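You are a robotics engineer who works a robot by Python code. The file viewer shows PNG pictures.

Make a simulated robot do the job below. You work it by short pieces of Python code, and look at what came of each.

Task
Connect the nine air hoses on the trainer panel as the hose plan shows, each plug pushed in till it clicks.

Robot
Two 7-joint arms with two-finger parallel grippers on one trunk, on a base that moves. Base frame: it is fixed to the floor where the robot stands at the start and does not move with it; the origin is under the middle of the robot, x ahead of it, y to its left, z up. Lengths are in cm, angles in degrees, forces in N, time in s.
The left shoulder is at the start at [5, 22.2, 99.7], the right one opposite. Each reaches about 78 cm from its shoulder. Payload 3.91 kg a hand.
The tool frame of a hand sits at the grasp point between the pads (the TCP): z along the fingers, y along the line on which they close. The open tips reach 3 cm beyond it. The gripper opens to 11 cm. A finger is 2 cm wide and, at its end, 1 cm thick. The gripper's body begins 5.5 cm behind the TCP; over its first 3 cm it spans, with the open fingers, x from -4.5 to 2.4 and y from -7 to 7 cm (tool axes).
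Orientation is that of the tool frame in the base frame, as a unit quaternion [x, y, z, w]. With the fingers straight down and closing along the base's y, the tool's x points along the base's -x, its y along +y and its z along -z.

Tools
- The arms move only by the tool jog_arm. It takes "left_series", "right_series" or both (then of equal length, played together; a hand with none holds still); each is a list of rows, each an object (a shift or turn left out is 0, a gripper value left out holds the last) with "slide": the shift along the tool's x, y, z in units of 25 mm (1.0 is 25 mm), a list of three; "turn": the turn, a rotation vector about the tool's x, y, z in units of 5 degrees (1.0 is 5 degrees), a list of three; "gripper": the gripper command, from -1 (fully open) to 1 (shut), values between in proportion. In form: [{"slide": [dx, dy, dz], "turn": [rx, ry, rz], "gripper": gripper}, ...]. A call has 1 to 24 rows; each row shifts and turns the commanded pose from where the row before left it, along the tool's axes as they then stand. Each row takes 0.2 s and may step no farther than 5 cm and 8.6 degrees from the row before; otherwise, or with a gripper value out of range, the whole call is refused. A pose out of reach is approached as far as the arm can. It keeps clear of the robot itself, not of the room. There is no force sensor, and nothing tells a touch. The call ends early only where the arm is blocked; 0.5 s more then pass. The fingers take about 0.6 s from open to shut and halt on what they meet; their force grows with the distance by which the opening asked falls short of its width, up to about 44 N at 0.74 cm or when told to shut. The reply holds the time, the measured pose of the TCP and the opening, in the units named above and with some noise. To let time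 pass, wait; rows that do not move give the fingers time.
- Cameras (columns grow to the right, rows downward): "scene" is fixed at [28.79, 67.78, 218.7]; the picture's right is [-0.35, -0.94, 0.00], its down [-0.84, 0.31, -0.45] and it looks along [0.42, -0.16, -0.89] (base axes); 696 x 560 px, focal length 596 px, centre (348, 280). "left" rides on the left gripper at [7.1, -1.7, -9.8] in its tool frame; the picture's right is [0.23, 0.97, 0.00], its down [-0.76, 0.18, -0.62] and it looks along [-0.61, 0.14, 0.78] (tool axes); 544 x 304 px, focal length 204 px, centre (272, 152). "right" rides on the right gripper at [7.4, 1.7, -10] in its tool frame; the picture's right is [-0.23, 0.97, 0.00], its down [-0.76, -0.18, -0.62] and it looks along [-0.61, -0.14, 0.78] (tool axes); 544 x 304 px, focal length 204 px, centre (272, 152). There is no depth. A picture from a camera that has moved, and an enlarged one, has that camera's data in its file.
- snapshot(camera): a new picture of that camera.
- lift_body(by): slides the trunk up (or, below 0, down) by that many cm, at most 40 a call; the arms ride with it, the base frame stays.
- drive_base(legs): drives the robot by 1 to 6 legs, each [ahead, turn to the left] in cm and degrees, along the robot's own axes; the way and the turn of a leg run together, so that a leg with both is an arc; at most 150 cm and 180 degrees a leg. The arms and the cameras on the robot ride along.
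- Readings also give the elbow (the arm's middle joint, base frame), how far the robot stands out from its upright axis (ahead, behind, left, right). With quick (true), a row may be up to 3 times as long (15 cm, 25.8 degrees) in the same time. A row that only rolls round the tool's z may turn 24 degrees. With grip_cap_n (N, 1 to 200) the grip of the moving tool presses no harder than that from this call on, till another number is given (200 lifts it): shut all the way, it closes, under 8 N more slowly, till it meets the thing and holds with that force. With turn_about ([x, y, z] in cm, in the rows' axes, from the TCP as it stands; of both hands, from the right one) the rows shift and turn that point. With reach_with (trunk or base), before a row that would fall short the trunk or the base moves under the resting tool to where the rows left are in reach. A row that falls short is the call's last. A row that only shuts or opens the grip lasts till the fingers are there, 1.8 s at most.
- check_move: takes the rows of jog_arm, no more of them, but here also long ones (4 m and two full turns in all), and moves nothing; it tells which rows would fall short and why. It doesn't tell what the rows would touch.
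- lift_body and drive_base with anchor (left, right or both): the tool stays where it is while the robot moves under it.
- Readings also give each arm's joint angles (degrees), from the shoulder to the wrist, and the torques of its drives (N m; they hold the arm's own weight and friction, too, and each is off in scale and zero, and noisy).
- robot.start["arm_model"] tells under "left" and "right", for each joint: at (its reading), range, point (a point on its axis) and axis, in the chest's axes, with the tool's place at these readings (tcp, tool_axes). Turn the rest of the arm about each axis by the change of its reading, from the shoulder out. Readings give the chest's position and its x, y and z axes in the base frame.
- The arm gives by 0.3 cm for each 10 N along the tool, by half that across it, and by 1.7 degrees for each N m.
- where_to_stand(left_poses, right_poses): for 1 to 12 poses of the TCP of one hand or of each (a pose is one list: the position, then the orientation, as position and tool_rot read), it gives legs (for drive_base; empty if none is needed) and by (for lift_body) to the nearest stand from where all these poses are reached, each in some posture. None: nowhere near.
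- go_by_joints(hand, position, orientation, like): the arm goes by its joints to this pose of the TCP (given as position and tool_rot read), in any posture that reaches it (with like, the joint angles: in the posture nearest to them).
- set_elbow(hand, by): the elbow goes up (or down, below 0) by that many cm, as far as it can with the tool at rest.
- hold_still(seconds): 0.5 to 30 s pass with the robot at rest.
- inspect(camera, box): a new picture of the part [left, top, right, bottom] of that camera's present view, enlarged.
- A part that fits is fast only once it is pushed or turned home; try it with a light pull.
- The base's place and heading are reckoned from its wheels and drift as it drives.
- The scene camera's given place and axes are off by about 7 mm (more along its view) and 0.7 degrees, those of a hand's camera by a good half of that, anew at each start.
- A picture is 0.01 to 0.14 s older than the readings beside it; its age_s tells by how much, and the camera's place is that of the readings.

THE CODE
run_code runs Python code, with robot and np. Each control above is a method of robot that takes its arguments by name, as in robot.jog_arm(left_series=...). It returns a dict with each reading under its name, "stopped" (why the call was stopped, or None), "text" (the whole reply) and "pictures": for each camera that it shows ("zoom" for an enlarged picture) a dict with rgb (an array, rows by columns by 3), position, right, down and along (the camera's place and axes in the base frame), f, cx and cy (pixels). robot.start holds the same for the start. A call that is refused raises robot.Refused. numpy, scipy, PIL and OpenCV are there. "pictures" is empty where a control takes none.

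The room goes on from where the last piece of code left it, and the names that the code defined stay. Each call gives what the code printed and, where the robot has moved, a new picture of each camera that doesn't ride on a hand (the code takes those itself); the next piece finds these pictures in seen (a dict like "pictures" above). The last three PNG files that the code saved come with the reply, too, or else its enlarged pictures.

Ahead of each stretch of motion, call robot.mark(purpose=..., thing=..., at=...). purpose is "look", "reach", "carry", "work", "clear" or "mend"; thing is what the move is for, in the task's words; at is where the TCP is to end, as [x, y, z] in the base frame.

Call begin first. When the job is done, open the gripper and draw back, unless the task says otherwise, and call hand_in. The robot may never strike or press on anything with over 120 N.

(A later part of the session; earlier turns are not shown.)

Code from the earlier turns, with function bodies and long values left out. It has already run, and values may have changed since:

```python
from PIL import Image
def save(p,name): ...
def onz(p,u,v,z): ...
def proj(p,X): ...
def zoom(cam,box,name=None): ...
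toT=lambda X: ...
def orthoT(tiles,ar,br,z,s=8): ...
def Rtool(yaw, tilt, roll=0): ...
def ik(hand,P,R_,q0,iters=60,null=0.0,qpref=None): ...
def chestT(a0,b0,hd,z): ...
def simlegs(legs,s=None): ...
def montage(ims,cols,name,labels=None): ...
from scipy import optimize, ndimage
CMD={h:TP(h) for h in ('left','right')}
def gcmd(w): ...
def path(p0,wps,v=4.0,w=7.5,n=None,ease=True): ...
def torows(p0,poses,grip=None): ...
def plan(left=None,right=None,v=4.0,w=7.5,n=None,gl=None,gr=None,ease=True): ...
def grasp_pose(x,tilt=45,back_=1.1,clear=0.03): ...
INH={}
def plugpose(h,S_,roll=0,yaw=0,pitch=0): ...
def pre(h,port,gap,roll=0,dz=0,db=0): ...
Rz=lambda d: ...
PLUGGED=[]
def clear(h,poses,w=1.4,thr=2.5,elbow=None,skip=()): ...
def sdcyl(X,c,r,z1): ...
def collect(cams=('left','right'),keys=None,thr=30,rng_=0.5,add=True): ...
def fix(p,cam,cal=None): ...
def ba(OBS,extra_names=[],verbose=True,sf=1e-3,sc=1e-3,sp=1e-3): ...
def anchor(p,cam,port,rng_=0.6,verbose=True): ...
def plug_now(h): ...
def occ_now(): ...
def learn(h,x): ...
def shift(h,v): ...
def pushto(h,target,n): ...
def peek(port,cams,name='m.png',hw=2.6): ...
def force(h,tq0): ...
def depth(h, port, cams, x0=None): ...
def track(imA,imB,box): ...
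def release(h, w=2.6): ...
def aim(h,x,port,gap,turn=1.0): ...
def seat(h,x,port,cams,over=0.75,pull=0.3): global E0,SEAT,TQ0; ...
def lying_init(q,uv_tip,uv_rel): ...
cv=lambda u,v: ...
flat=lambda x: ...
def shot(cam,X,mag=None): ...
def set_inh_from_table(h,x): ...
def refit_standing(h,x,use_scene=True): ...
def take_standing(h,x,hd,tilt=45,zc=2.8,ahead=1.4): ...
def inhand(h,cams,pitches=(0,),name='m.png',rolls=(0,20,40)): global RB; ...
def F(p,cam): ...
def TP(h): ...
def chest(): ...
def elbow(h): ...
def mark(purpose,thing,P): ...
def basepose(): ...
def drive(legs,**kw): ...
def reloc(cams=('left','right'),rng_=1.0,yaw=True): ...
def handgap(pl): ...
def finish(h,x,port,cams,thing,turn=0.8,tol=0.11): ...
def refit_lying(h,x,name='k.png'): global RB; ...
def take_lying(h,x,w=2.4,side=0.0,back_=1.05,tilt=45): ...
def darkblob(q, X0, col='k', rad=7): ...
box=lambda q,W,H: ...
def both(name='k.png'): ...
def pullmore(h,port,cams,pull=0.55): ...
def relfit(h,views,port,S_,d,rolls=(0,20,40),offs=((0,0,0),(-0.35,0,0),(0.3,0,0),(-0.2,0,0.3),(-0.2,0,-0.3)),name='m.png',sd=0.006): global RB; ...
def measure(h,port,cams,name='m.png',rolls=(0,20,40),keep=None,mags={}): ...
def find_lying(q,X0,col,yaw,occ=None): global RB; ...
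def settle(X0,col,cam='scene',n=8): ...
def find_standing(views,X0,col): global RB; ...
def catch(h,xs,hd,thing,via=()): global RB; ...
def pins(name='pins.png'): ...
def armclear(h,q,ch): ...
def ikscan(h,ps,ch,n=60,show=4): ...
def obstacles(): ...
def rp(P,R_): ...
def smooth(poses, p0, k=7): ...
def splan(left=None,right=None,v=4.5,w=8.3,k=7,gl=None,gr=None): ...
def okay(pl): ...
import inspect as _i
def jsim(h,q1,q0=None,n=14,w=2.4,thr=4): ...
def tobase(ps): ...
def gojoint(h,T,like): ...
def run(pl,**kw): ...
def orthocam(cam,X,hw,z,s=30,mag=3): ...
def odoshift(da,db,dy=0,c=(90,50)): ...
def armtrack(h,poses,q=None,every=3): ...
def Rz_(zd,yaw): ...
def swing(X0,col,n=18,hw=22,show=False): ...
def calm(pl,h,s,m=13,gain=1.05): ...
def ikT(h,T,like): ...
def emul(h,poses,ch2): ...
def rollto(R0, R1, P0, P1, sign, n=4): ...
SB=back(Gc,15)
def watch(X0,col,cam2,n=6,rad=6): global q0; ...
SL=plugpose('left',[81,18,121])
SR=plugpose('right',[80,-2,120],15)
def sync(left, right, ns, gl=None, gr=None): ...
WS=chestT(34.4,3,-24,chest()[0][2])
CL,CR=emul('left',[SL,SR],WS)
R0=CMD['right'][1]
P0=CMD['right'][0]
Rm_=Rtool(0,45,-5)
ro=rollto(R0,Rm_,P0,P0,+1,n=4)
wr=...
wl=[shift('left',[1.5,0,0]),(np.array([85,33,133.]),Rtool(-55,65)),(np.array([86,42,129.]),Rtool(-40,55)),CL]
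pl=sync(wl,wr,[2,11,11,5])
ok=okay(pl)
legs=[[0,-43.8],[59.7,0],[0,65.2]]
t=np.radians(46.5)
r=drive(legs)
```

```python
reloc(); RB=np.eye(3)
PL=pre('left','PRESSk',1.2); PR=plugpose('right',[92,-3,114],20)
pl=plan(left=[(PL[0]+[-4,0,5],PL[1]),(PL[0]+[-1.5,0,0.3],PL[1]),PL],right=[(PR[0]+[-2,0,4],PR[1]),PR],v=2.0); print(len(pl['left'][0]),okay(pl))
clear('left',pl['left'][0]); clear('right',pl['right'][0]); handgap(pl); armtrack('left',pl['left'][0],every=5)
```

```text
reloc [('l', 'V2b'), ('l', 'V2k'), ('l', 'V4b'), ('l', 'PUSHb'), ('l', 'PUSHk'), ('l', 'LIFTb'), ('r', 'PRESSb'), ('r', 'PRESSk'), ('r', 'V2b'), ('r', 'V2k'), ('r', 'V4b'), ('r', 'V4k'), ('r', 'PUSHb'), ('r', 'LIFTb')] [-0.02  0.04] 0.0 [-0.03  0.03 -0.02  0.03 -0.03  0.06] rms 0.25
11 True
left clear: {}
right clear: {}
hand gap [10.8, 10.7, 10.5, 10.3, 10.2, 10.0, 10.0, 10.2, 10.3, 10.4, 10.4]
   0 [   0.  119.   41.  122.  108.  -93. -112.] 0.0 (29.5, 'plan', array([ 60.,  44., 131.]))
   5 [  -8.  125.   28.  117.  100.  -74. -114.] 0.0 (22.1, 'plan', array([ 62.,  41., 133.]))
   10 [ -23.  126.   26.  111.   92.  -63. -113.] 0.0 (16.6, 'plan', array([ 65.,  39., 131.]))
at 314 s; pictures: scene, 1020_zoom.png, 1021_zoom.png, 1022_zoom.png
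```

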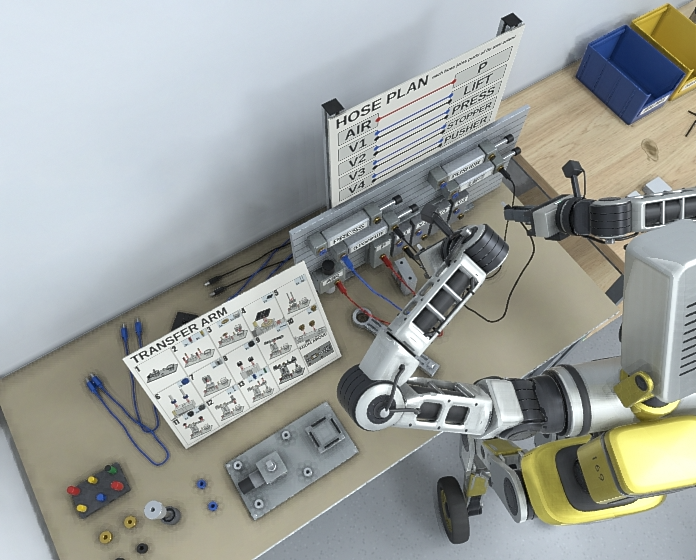

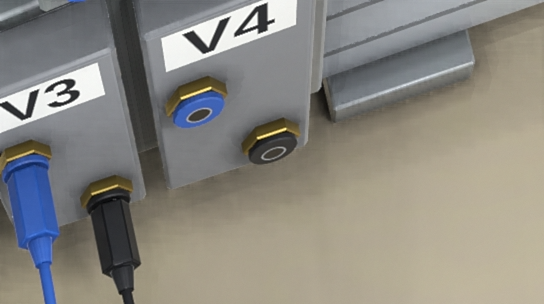

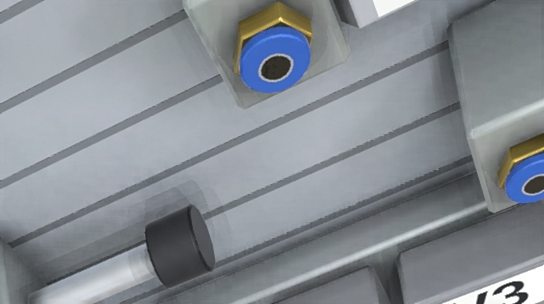

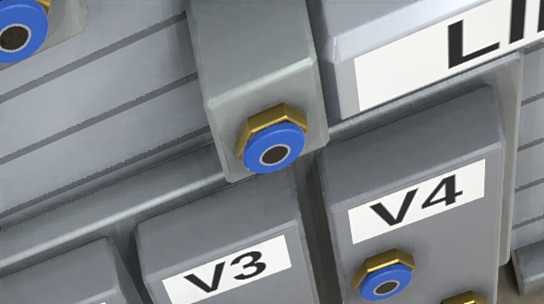

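```python
PR=plugpose('right',[94,-3,115],20)
pl=splan(left=[plugpose('left',[94,16.8,120.5]),plugpose('left',[94.3,16.3,111]),PL],right=[plugpose('right',[94,-2.5,120.5],17),plugpose('right',[94,-3,117],20),PR],v=1.9,k=5)
print(len(pl['left'][0]),okay(pl)); print(np.array([p[0] for p in pl['left'][0]]).T,np.array([p[0] for p in pl['right'][0]]).T)
clear('left',pl['left'][0]); clear('right',pl['right'][0])
```

```text
18 True
[[ 78.82  79.56  80.67  82.15  84.    85.85  87.68  89.15  90.26  91.02  91.41  91.47  91.57  91.71  91.83  91.95  92.05  92.11]
 [ 18.11  18.03  17.91  17.76  17.56  17.37  17.18  17.    16.85  16.71  16.6   16.5   16.42  16.37  16.34  16.33  16.33  16.34]
 [123.41 123.39 123.36 123.32 123.27 123.21 123.14 122.7  121.9  120.74 119.22 117.36 115.51 113.65 112.17 111.06 110.33 109.96]] [[ 76.86  77.42  78.25  79.36  80.75  82.14  83.53  84.92  86.31  87.69  88.8   89.62  90.18  90.45  90.45  90.45  90.45  90.45]
 [ -2.63  -2.64  -2.67  -2.7   -2.75  -2.79  -2.83  -2.88  -2.92  -2.96  -3.05  -3.16  -3.3   -3.43  -3.55  -3.62  -3.64  -3.64]
 [121.87 121.89 121.91 121.95 121.99 122.04 122.08 122.12 122.17 122.21 121.96 121.44 120.63 119.53 118.43 117.6  117.05 116.77]]
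left clear: {}
right clear: {}
at 314 s; pictures: scene
```

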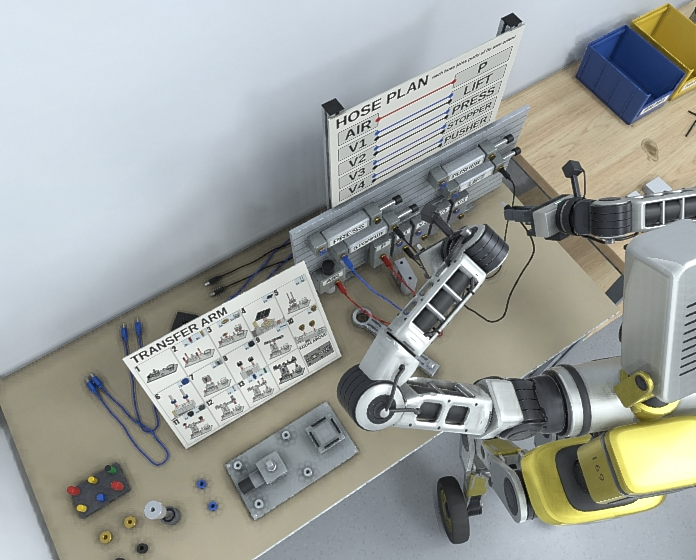

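```python
mark('carry','black air hose',PL[0]); r=run(pl)
x,views=measure('left','PRESSk',['left','right','scene']); both(); zoom('scene',[320,170,550,355],'a.png')
```

```text
left err [-0.04 -0.03 -0.07] [0.03 0.1  0.16] open 1.35 q [ -31.  119.   39.  111.   86.  -71. -113.] elb [ 67.  40. 128.]
right err [ 0.17  0.02 -0.03] [-0.28 -0.03  0.13] open 1.37 q [ 108.   -1.  -87.   71. -103.   57.   66.] elb [ 56. -29. 125.]
  left ring 33 0.376 shift [-0.07  0.09 -0.03]
  right ring 27 0.379 shift [ 0.01 -0.06 -0.08]
  scene ring 59 0.383 shift [ 0. -0.  0.]
best [ 94.74  16.29 107.35   0.13  -0.56   7.15] d [ 1.    0.   -0.01] scores [np.float64(27.5), np.float64(27.0), np.float64(26.8)]
tip-port [-1.27 -0.05 -0.06] in tool [0.99 0.03 3.55] [0.85 0.   0.52]
at 318 s; pictures: scene, m.png, k.png, a.png
```

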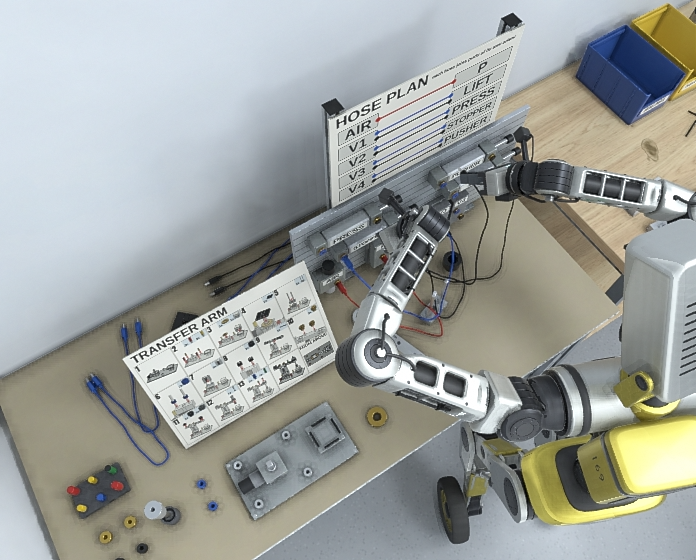

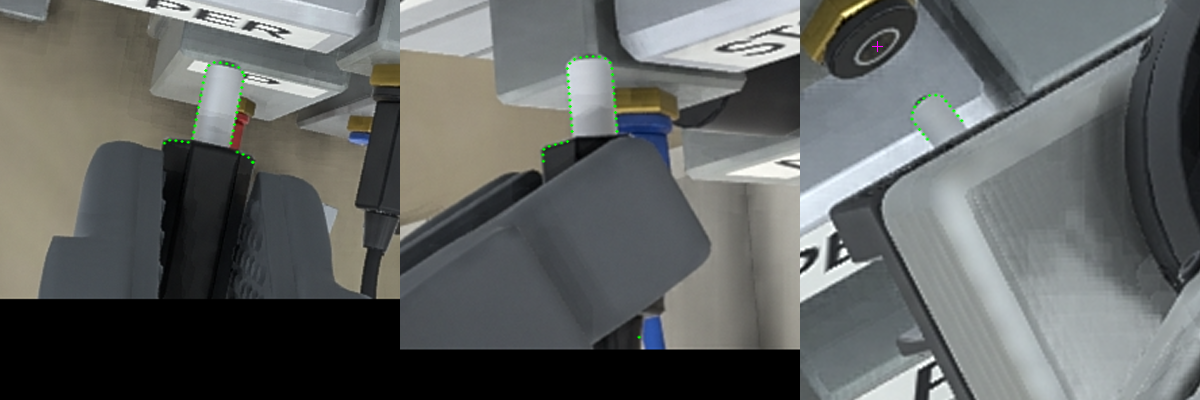

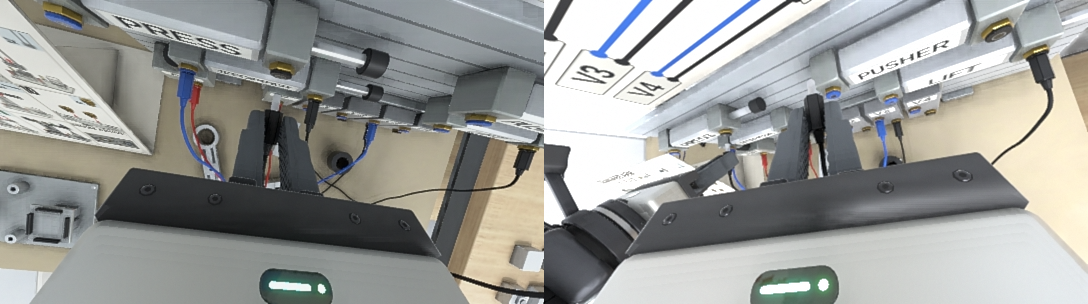

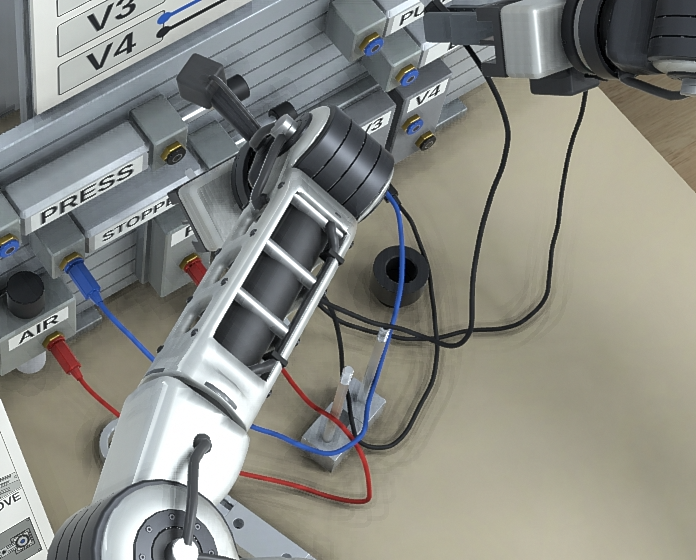

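```python
x,ok=finish('left',x,'PRESSk',['left','right','scene'],'black hose into PRESS')
zoom('scene',[400,245,516,338],'a.png')
```

```text
left err [-0.08 -0.01 -0.09] [0.03 0.1  0.16] open 1.35 q [ -32.  120.   39.  109.   87.  -70. -114.] elb [ 68.  40. 128.]
  left ring 7 0.379 shift [-0.03 -0.1   0.01]
  dropped left
  right ring 20 0.378 shift [ 0.   -0.06 -0.08]
  scene ring 45 0.383 shift [ 0. -0.  0.]
best [ 95.61  16.43 107.37   0.86  -0.5    5.33] d [ 1.    0.02 -0.01] scores [np.float64(28.0)]
tip-port [-0.4   0.11 -0.03] in tool [ 0.98 -0.05  3.56] [ 0.85 -0.01  0.52]
left err [-0.93 -0.07 -0.04] [0.16 1.07 0.04] open 1.35 q [ -35.  122.   40.  104.   89.  -69. -118.] elb [ 69.  39. 128.]
push lag [-0.85 -0.06  0.06] F [17.56 -0.53  0.15]
left err [0.34 0.12 0.  ] [ 0.12 -0.13  0.18] open 1.35 q [ -34.  122.   39.  106.   87.  -69. -116.] elb [ 68.  39. 128.]
pull lag [0.42 0.13 0.1 ] F [-5.56 -0.48  0.52]
latched True
at 321 s; pictures: scene, m0.png, m.png, a.png
```

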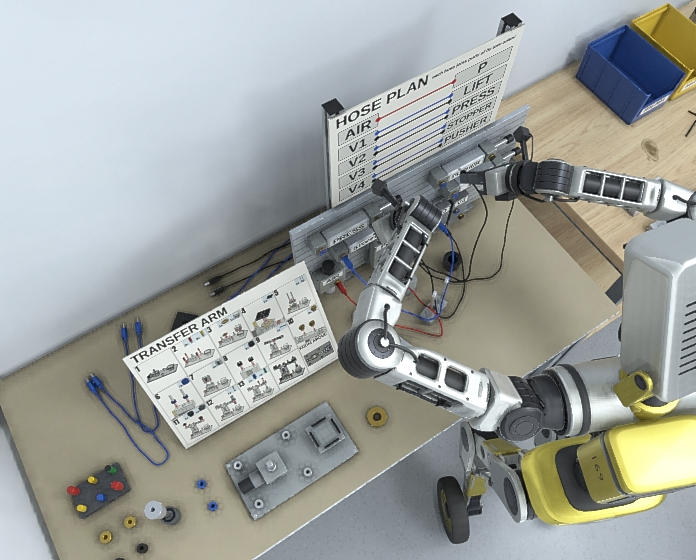

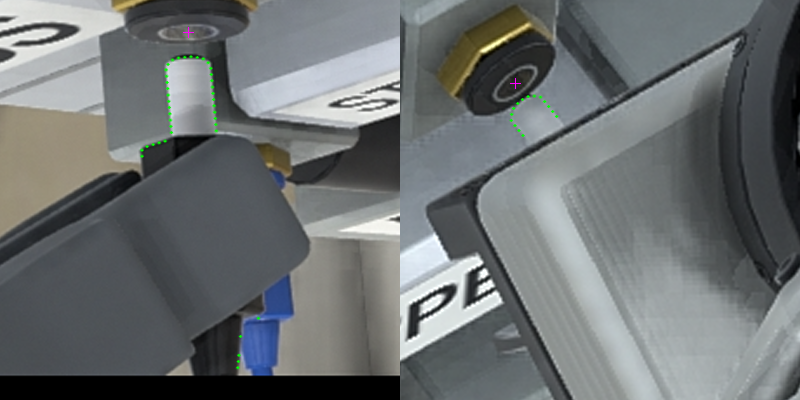

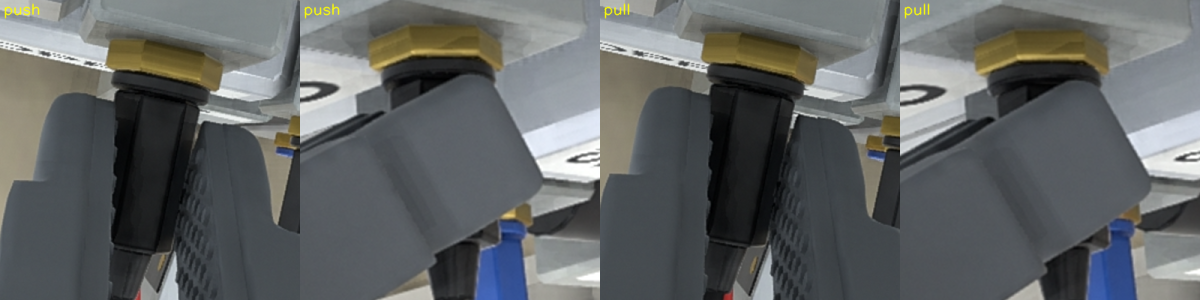

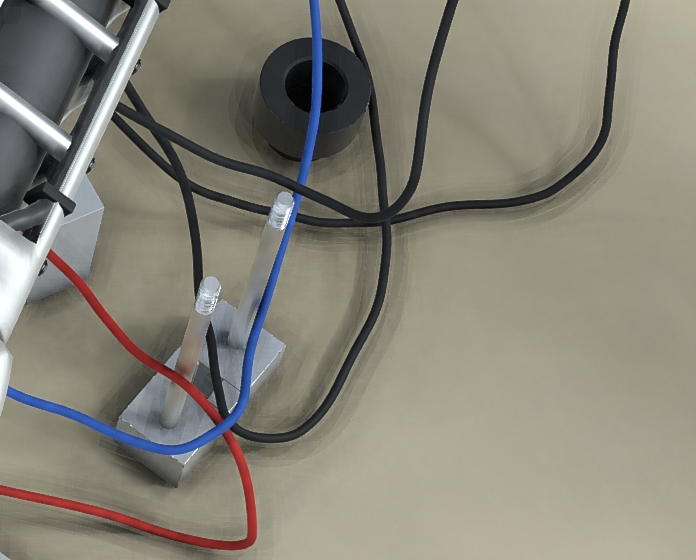

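```python
PLUGGED.append('PRESSk'); mark('clear','black hose in PRESS',[78,33,115])
release('left',2.6)
pl=plan(left=[shift('left',[-2,0,4]),(np.array([84,23,116.]),Rtool(-5,40)),(np.array([78,33,114.]),Rtool(-20,52))],v=3.5); print(okay(pl)); clear('left',pl['left'][0],2.6); armtrack('left',pl['left'][0])
r=run(pl); both(); zoom('scene',[370,190,515,307],'a.png')
```

```text
left err [ 0.09  0.06 -0.07] [ 0.27 -0.03  0.11] open 2.63 q [ -34.  122.   39.  105.   88.  -69. -116.] elb [ 68.  39. 128.]
True
left clear: {'finger-panel': (1.83, 0), 'finger-ports': (1.37, 0), 'finger-plugPRESSk': (0.85, 0)}
   0 [ -28.  125.   34.  106.   92.  -67. -117.] 0.0 (14.7, 'plan', array([ 67.,  39., 130.]))
   3 [   4.  112.   18.  123.   89.  -75. -119.] 0.0 (23.5, 'plan', array([ 60.,  46., 127.]))
   6 [  69.  124.  -45.  137.   94.  -59. -145.] 0.0 (29.3, 'plate', array([ 45.,  50., 122.]))
   8 [  85.  136.  -62.  136.  104.  -53. -171.] 0.0 (29.3, 'plate', array([ 38.,  49., 118.]))
left err [-0.19  0.02  0.  ] [ 0.04 -0.12  0.3 ] open 2.63 q [ -15.   53.   79.  137.   83. -105. -168.] elb [55. 45. 99.]
at 324 s; pictures: scene, k.png, a.png
```

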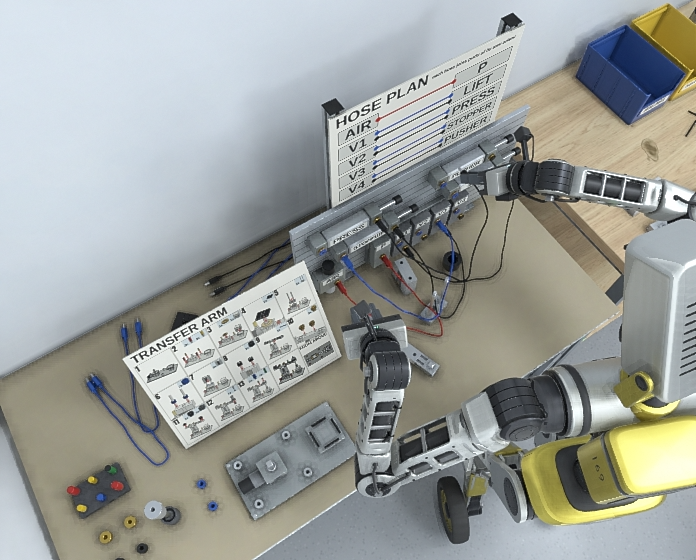

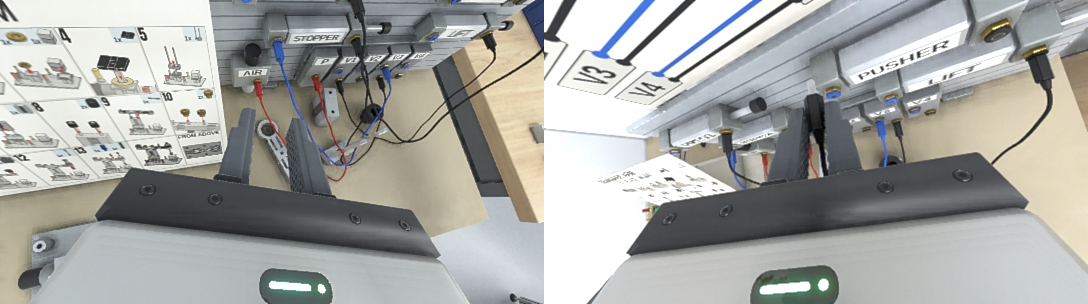

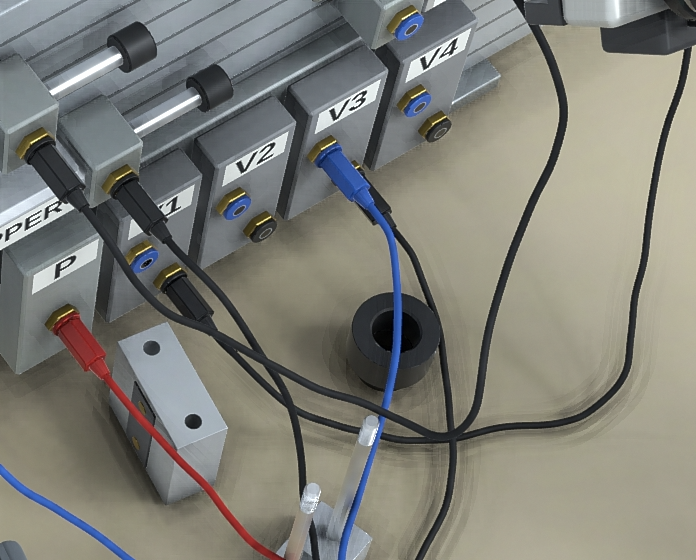

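```python
def trace(q1,pts,q2,col,zr=(80,112)):
    # depth of picked pixels of q1, from where their rays meet the colour in q2
    im=q2['rgb'].astype(int); r_,g_,b_=im[...,0],im[...,1],im[...,2]
    m={'k':im.max(2)<70,'b':(b_>r_+45)&(b_>g_+25),'r':(r_>g_+60)}[col]
    for uv in pts:
        zs=np.arange(zr[0],zr[1],0.1); X=np.array([onz(q1,*uv,z) for z in zs]); u=proj(q2,X).astype(int)
        ok=(u[:,0]>=0)&(u[:,0]<m.shape[1])&(u[:,1]>=0)&(u[:,1]<m.shape[0]); hit=np.zeros(len(zs),bool); hit[ok]=m[u[ok,1],u[ok,0]]
        lab,n=ndimage.label(hit); print(uv,[np.round(toT(X[lab==i].mean(0)),1).tolist() for i in range(1,n+1)])
qs=F(zoom('scene',[370,190,515,307]),'scene'); ql=shot('left',[87,2,89],3); save(ql,'l.png'); save(qs,'a.png')
trace(qs,[(378,217),(393,255),(397,300),(396,350),(386,400),(370,465),(350,520)],ql,'b')
trace(qs,[(135,280),(175,315),(250,353),(330,387),(410,427),(465,425),(482,370),(505,270)],ql,'k')
```

```text
(378, 217) [[92.9, -3.1, 90.3]]
(393, 255) [[91.0, -2.9, 89.3]]
(397, 300) [[89.2, -2.0, 88.0]]
(396, 350) [[87.5, -1.0, 86.0]]
(386, 400) [[85.5, 1.1, 85.8]]
(370, 465) [[83.0, 3.9, 85.3]]
(350, 520) [[80.6, 7.3, 86.8]]
(135, 280) [[95.7, 10.8, 92.7], [95.3, 11.2, 93.6]]
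(175, 315) [[98.1, 5.3, 80.0], [94.4, 8.8, 88.9], [90.4, 12.7, 98.9], [90.2, 13.0, 99.5], [90.0, 13.1, 99.9], [89.8, 13.4, 100.5], [89.7, 13.5, 100.8], [89.0, 14.1, 102.5], [88.2, 15.0, 104.6], [86.9, 16.2, 107.6], [86.6, 16.5, 108.4], [86.4, 16.7, 109.0]]
(250, 353) [[92.5, 4.6, 83.5], [87.4, 10.2, 97.2], [86.7, 11.0, 99.1], [84.9, 13.0, 104.0]]
(330, 387) [[86.7, 4.4, 88.7], [84.1, 7.6, 96.3], [79.7, 13.2, 109.3], [79.0, 14.0, 111.1], [78.8, 14.3, 111.9]]
(410, 427) [[80.2, 5.8, 96.6], [78.7, 7.9, 101.3], [78.1, 8.8, 103.3], [75.9, 12.0, 110.4]]
(465, 425) [[79.2, 3.0, 95.4], [75.3, 8.9, 108.2]]
(482, 370) [[84.6, -4.9, 84.5], [80.6, 1.2, 97.1], [79.5, 2.8, 100.4], [77.8, 5.5, 106.1]]
(505, 270) [[83.5, -1.9, 99.7], [83.0, -1.0, 101.3], [82.7, -0.7, 101.9], [82.2, 0.1, 103.6]]
at 324 s; pictures: l.png, a.png
```

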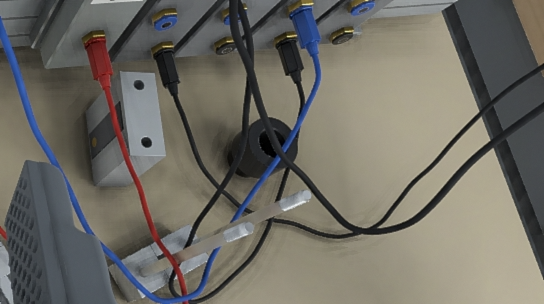

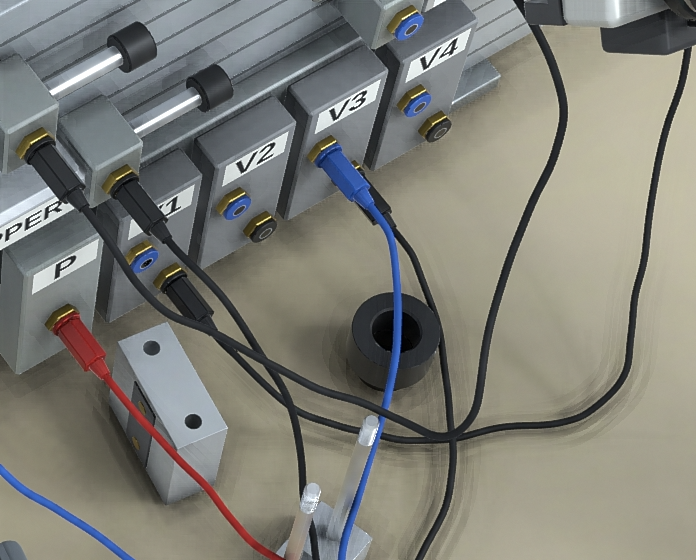

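```python
for ro in (10,16,22):
    PRr=pre('right','V2k',1.2,ro); ws=[plugpose('right',[94.2,0,102],ro+4),plugpose('right',[94.6,1.2,92],ro),plugpose('right',[94.7,0.9,87],ro),PRr]
    pl=plan(right=ws,v=2.5); print(ro,okay(pl),len(pl['right'][0])); clear('right',pl['right'][0]+[pre('right','V2k',-1.29,ro)],1.4,3); clear('right',[pre('right','V2k',-1.29,ro)],2.6,1.5)
```

```text
10 True 13
right clear: {'finger-plugV3b': (1.25, 13), 'body-pin2': (1.59, 11), 'finger-bush': (1.27, 12), 'finger-panel': (1.52, 13), 'finger-ports': (0.52, 13), 'finger-plugV3k': (2.84, 13)}
right clear: {'finger-ports': (0.61, 0), 'finger-plugV3b': (1.24, 0)}
16 True 13
right clear: {'finger-plugV3b': (1.43, 13), 'body-pin2': (2.43, 11), 'finger-bush': (1.16, 12), 'finger-panel': (1.52, 13), 'finger-ports': (0.52, 13), 'finger-plugV3k': (2.59, 13)}
right clear: {'finger-ports': (0.57, 0), 'finger-plugV3b': (1.43, 0)}
22 True 14
right clear: {'finger-plugV3b': (1.56, 14), 'finger-bush': (1.05, 13), 'finger-panel': (1.52, 14), 'finger-ports': (0.52, 14), 'finger-plugV3k': (2.33, 14), 'body-plugV3b': (2.97, 14)}
right clear: {'finger-ports': (0.54, 0)}
at 324 s; pictures: scene
```

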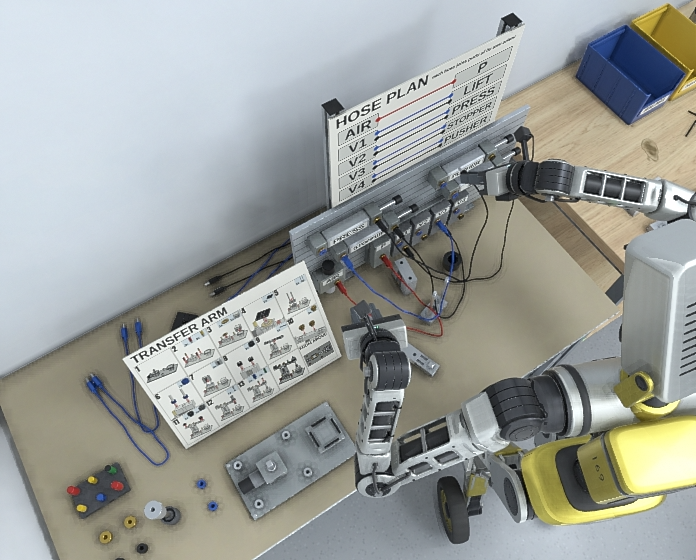

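```python
ro=18; PRr=pre('right','V2k',1.2,ro); ws=[plugpose('right',[94.2,0,102],ro+3),plugpose('right',[94.6,1.2,92],ro),plugpose('right',[94.7,0.9,87],ro),PRr]
pl=plan(right=ws,v=2.3); mark('carry','black air hose',PRr[0]); r=run(pl)
x,views=measure('right','V2k',['right','left','scene']); both(); zoom('scene',[370,190,515,307],'a.png')
```

```text
right err [ 0.07  0.06 -0.16] [ 0.02  0.09 -0.1 ] open 1.37 q [  80.  -10. -109.   63. -138.   37.   89.] elb [ 59. -25. 110.]
  right ring 70 0.389 shift [ 0.12 -0.12  0.02]
  left ring 38 0.38 shift [ 0.01 -0.03  0.03]
  scene ring 42 0.38 shift [-0.01 -0.01  0.  ]
best [94.98  0.24 85.63  0.43 -1.52 16.16] d [ 1.    0.01 -0.03] scores [np.float64(23.4), np.float64(23.0), np.float64(22.5)]
tip-port [-1.02 -0.08  0.06] in tool [1.37 0.05 3.75] [ 0.67 -0.    0.74]
at 328 s; pictures: scene, m.png, k.png, a.png
```

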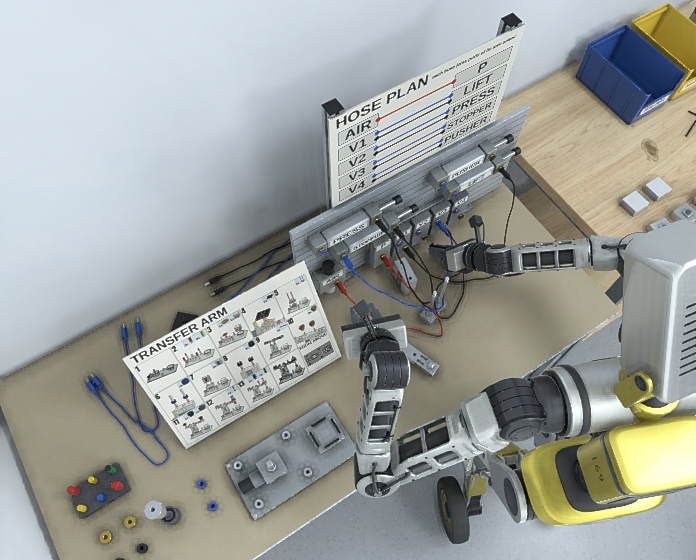

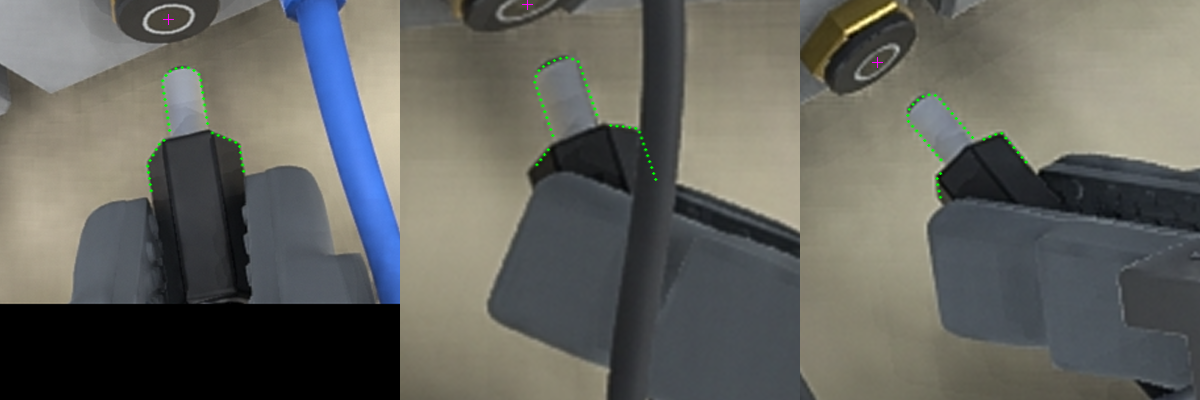

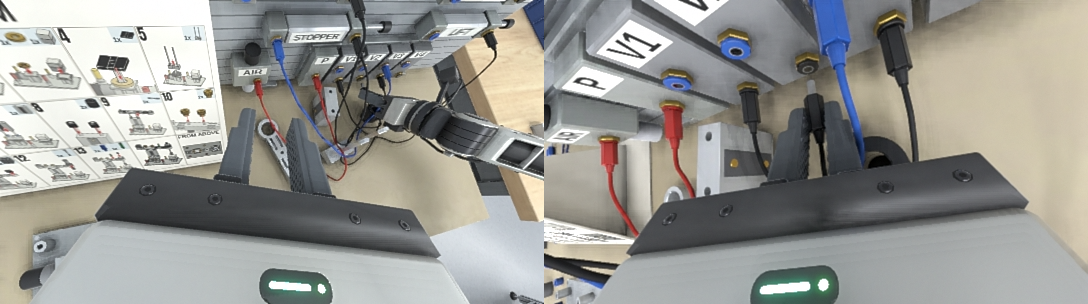

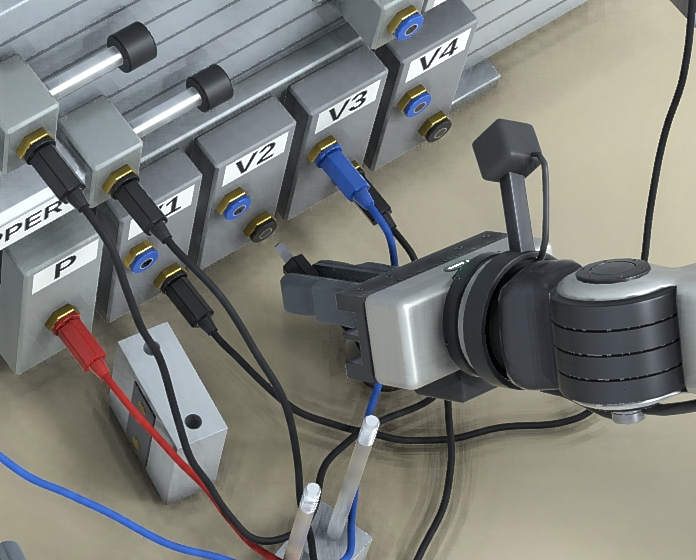

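```python
x,ok=finish('right',x,'V2k',['right','scene','left'],'black hose into V2')
```

```text
right err [ 0.04  0.15 -0.01] [-0.11  0.14 -0.21] open 1.37 q [  79.  -12. -109.   60. -139.   36.   90.] elb [ 58. -24. 109.]
  right ring 55 0.393 shift [ 0.18 -0.26  0.  ]
  scene ring 27 0.378 shift [-0.01 -0.01 -0.  ]
  left ring 24 0.38 shift [ 0.01 -0.04  0.04]
best [95.7   0.41 85.64 -0.03 -0.33 18.22] d [ 1.   -0.   -0.01] scores [np.float64(29.2)]
tip-port [-0.3   0.09  0.1 ] in tool [1.39 0.05 3.83] [ 0.67 -0.    0.74]
right err [-0.7   0.12  0.05] [-0.27  0.53 -0.24] open 1.37 q [  78.  -15. -109.   52. -133.   33.   83.] elb [ 59. -22. 109.]
push lag [-0.74 -0.03  0.06] F [10.43  2.18  0.36]
right err [0.51 0.15 0.09] [-0.13 -0.3  -0.01] open 1.36 q [  78.  -14. -108.   55. -137.   34.   86.] elb [ 59. -23. 109.]
pull lag [ 0.47 -0.    0.1 ] F [-8.03 -1.36 -0.76]
latched True
at 331 s; pictures: scene, m0.png, m.png
```

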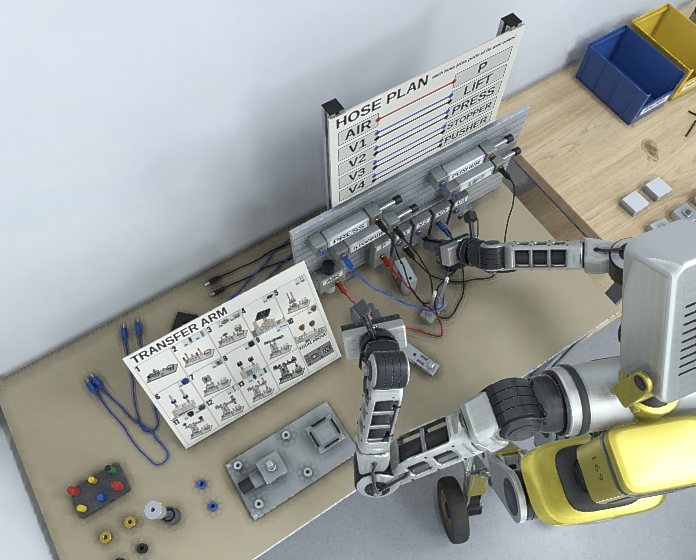

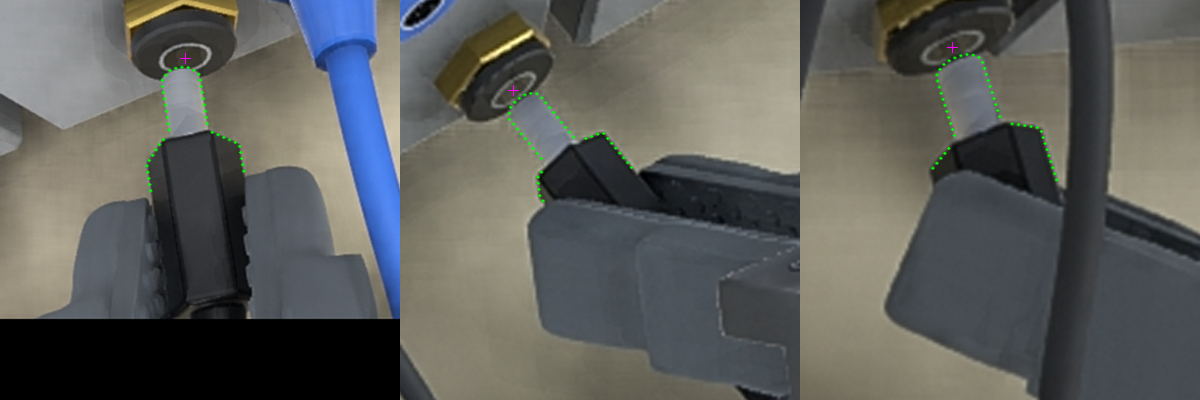

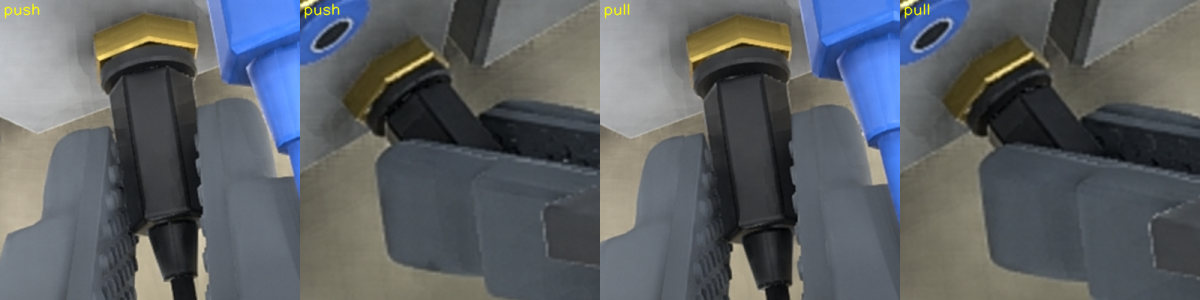

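```python
PLUGGED.append('V2k')
ta=F(zoom('scene',[55,345,171,438]),'scene'); tb=F(zoom('scene',[90,400,206,493]),'scene'); tc=F(zoom('scene',[90,300,206,393]),'scene'); td=F(zoom('scene',[0,300,260,560]),'scene')
Image.fromarray(orthoT([td,tc,tb,ta],(76,124),(68,104),80.4,16)).save('c.png')
Image.fromarray(orthoT([ta],(101,115),(83,97),80.6,50)).save('b.png')
```

```text
at 331 s; pictures: c.png, b.png
```

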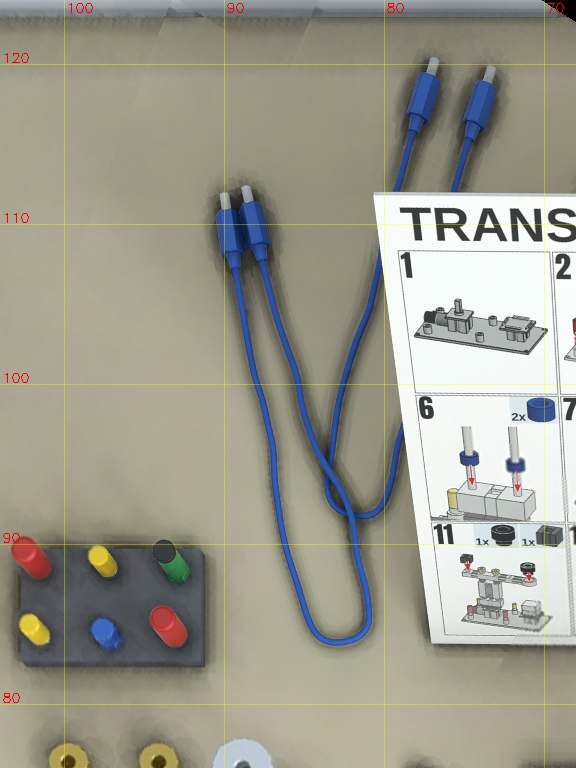

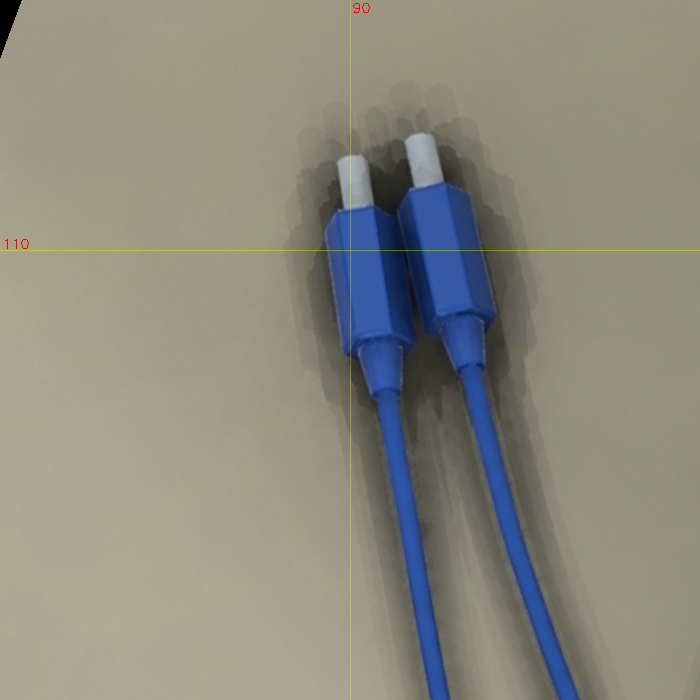

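```python
RB=np.eye(3); LS=chestT(33.5,62.5,-45,chest()[0][2])
def emul2(poses,ch_from,ch_to):
    Rm=ch_to[1]@ch_from[1].T; return [(Rm@(P-ch_from[0])+ch_to[0],Rm@R_) for P,R_ in poses]
SBt=(SB[0]+[0,-2,13],SB[1]); RT=emul2([SBt],LS,chest())[0]; print(RT[0])
mark('clear','black hose in V2',RT[0]); release('right',2.4)
w1=shift('right',[-1.5,0.5,4]); w2=shift('right',[-2.5,-0.5,12]); w3=shift('right',[-6,-4,19])
ws=[w1,w2,w3]+rollto(w3[1],RT[1],w3[0],RT[0],-1,n=5)
pl=plan(right=ws,v=3.5,w=8.4,gr=[gcmd(2.4)]*6+[gcmd(3.2)]*40); print(len(pl['right'][0]),okay(pl)); clear('right',pl['right'][0],2.4); armtrack('right',pl['right'][0],every=6)
LT=rp([38,36,118],Rtool(40,45)); q1,e=ik('left',chest()[1].T@(LT[0]-chest()[0]),chest()[1].T@LT[1],np.array([0,120,40,122,108,-93,-110.])); print(LT[0],np.round(q1),e); jsim('left',q1,n=7)
```

```text
[ 74.59 -15.71 108.28]
right err [0.02 0.02 0.02] [ 0.1   0.1  -0.37] open 2.42 q [  78.  -14. -108.   54. -136.   34.   85.] elb [ 59. -23. 108.]
33 True
right clear: {'finger-panel': (2.35, 0), 'finger-ports': (1.44, 0), 'finger-plugV3b': (1.03, 1), 'finger-plugV2k': (0.06, 0)}
   0 [  74.  -11.  -98.   58. -141.   40.   79.] 0.0 (7.7, 'pin2', array([ 59., -24., 107.]))
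   6 [  85.    4.  -79.   89. -131.   65.   70.] 0.0 (22.0, 'panel', array([ 57., -32., 113.]))
   12 [  92.   13.  -84.   98. -123.   61.   24.] 0.0 (24.5, 'ports', array([ 55., -36., 116.]))
   18 [  94.   21.  -85.  105. -118.   59.  -27.] 0.0 (26.8, 'ports', array([ 53., -39., 117.]))
   24 [  95.   29.  -85.  112. -112.   58.  -79.] 0.0 (29.4, 'ports', array([ 50., -42., 118.]))
   30 [  94.   37.  -82.  117. -106.   59. -134.] 0.0 (32.2, 'ports', array([ 47., -45., 117.]))
   32 [  93.   38.  -80.  118. -104.   60. -148.] 0.0 (32.9, 'ports', array([ 46., -45., 117.]))
[ 83.72  20.4  118.  ] [ -3. 119.  30. 130.  84. -89. -91.] 0.0016900925470598386
   [ 78.  33. 114.] [ 0.74 -0.27 -0.62] (7.6, 'plate', array([54., 45., 99.]))
   [ 80.  29. 116.] [ 0.72 -0.27 -0.64] (10.5, 'plate', array([ 57.,  47., 104.]))
   [ 81.  26. 118.] [ 0.7  -0.23 -0.68] (15.0, 'plate', array([ 59.,  48., 109.]))
   [ 82.  23. 118.] [ 0.69 -0.16 -0.71] (20.2, 'plate', array([ 61.,  48., 114.]))
   [ 82.  21. 118.] [ 0.68 -0.06 -0.73] (24.9, 'plate', array([ 62.,  47., 120.]))
   [ 83.  20. 118.] [ 0.68  0.06 -0.73] (28.5, 'plate', array([ 61.,  46., 125.]))
   [ 84.  20. 118.] [ 0.68  0.2  -0.71] (28.1, 'plan', array([ 60.,  44., 130.]))
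left clear: {}
at 333 s; pictures: scene
```

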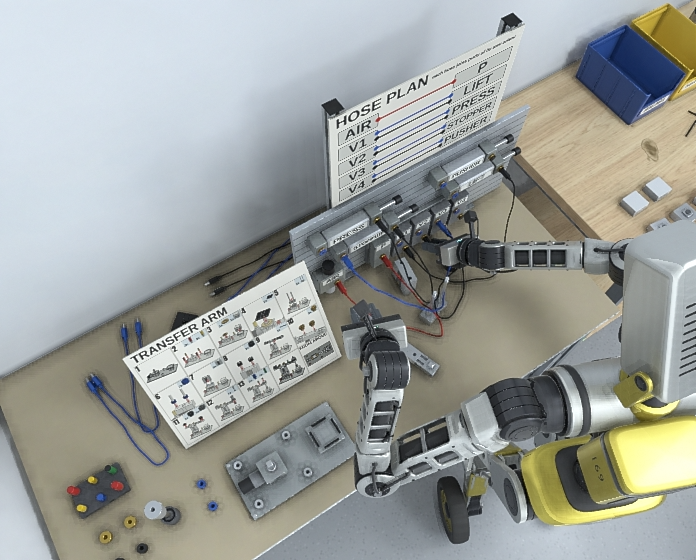

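```python
r=run(pl)
xb=np.array([110.6,89.8,80.6,8,0,0.]); mark('reach','blue air hose',grasp_pose(xb)[0])
r=gojoint('left',LT,q1); zoom('scene',[330,180,520,333],'a.png'); pins()
```

```text
right err [ 0.15 -0.16  0.02] [ 0.07  0.02 -0.21] open 3.23 q [ 134.   30. -127.  118.  -88.   24. -142.] elb [ 42. -40. 133.]
None [ 83.73  20.46 118.03] [ -4. 118.  31. 130.  83. -90. -91.] [ 60.57  43.78 130.09] [ 34.52   2.84 115.42]
at 343 s; pictures: scene, a.png, pins.png
```

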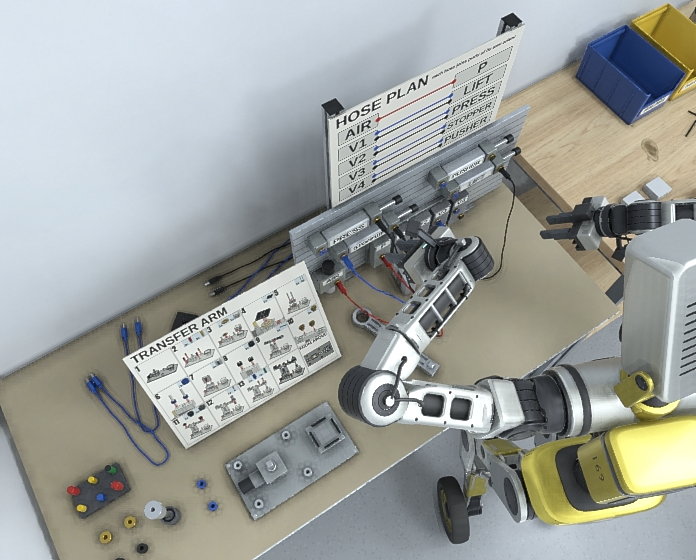

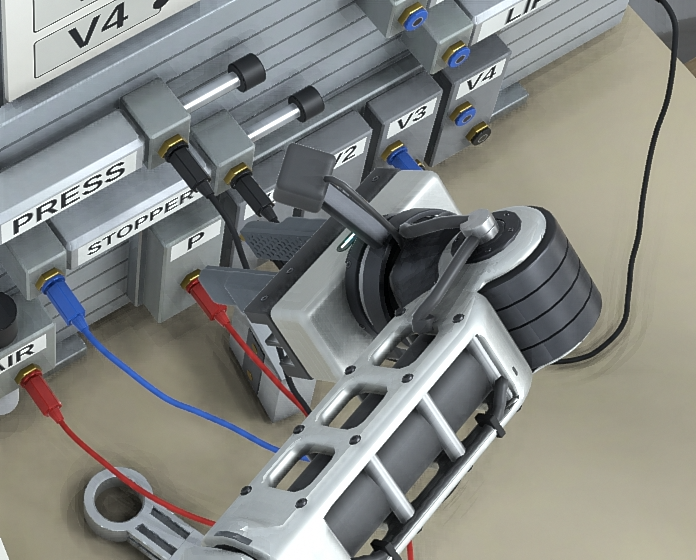

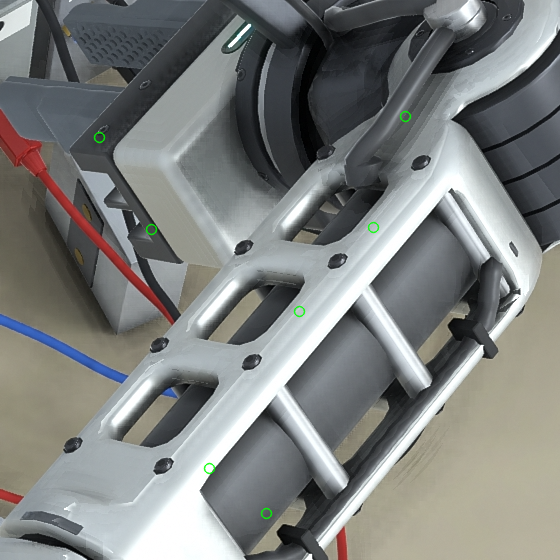

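```python
b0,Rb=basepose(); hd=np.degrees(np.arctan2(Rb[1,0],Rb[0,0])); print(b0,hd)
r=drive([[0,-90-hd],[-59.6,0],[0,45]]); print(r['stopped'],TP('left')[0],TP('right')[0]); pins(); both()
ims=[orthocam('scene',(87,25),6,81.0,mag=6),orthocam('right',(87,25),6,81.0),orthocam('scene',(75,77),6,81.0,mag=6),orthocam('left',(75,77),6,81.0)]
montage(ims,4,'m.png')
```

```text
[34.53  2.97  0.  ] -23.72933422889626
base [34.8  63.02] -45.5 out [47.9, 29.3, 55.3, 42.8]
None [ 86.66  60.88 118.  ] [ 64.75  30.6  108.24]
at 351 s; pictures: scene, pins.png, k.png, m.png
```

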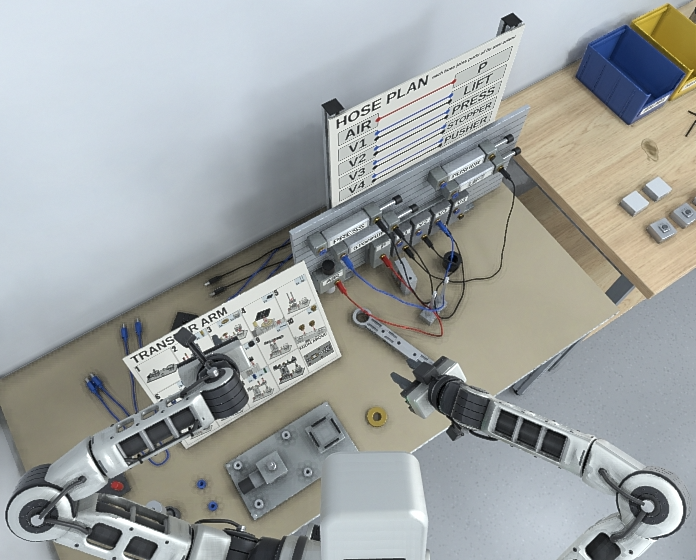

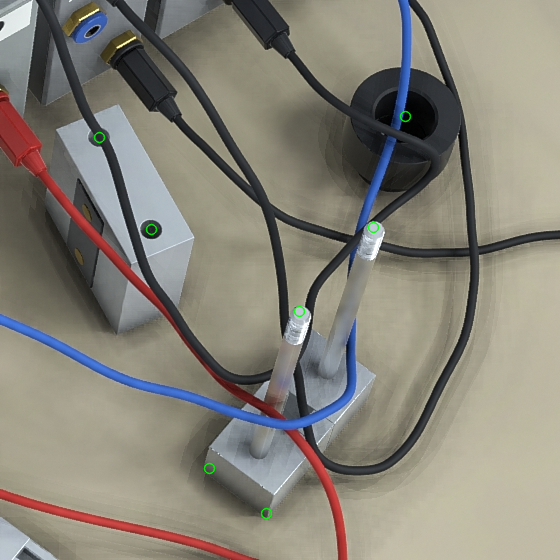

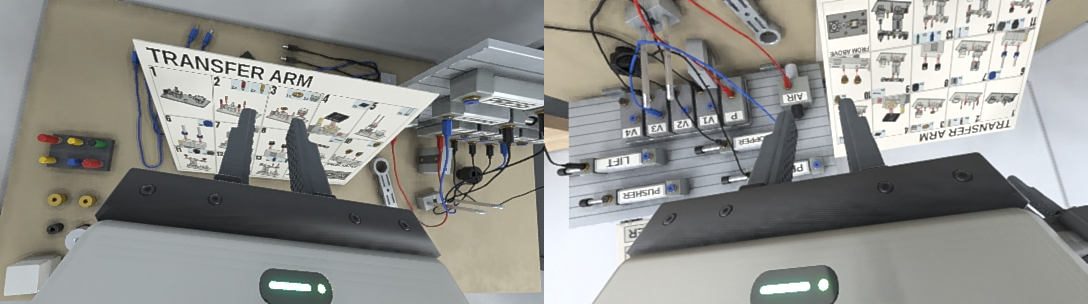

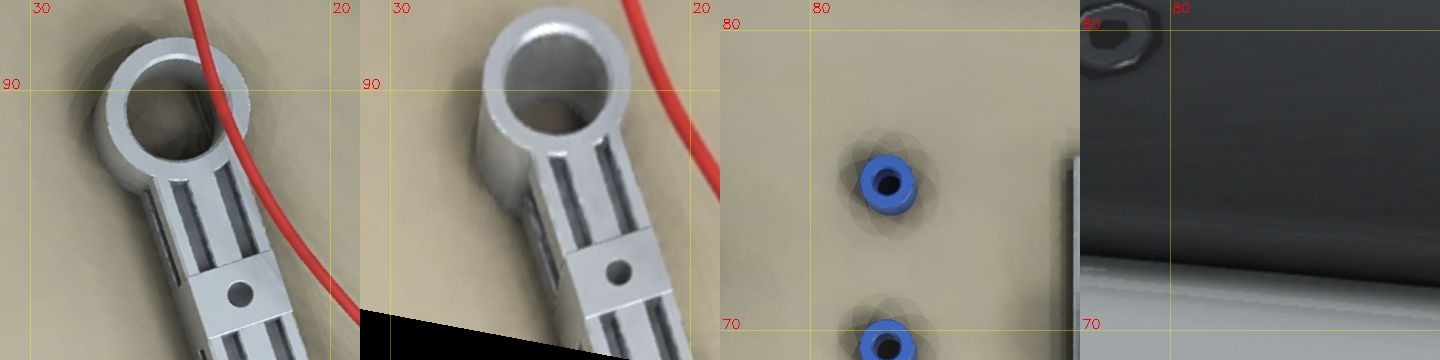

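```python
reloc(cams=('right',),rng_=1.6); reloc(cams=('right',))
qb=F(zoom('left',[270,25,420,109],'l.png'),'left')
ims=[orthocam('scene',(118,75),6,80.6,mag=6),orthocam('left',(118,75),6,80.6),orthocam('scene',(75,97),6,81.0,mag=6),orthocam('left',(75,97),6,81.0)]
montage(ims,4,'m.png')
```

```text
reloc [('r', 'PRESSb'), ('r', 'V1b'), ('r', 'V2b'), ('r', 'V4b'), ('r', 'V4k'), ('r', 'PUSHb'), ('r', 'LIFTb')] [0.35 0.75] 0.65 [-0.   -0.    0.    0.    0.   -0.15] rms 0.49
reloc [('r', 'PRESSb'), ('r', 'V1b'), ('r', 'V2b'), ('r', 'V4b'), ('r', 'V4k'), ('r', 'PUSHb'), ('r', 'LIFTb')] [0. 0.] -0.0 [ 0.   -0.   -0.    0.    0.   -0.15] rms 0.46
at 351 s; pictures: l.png, m.png
```

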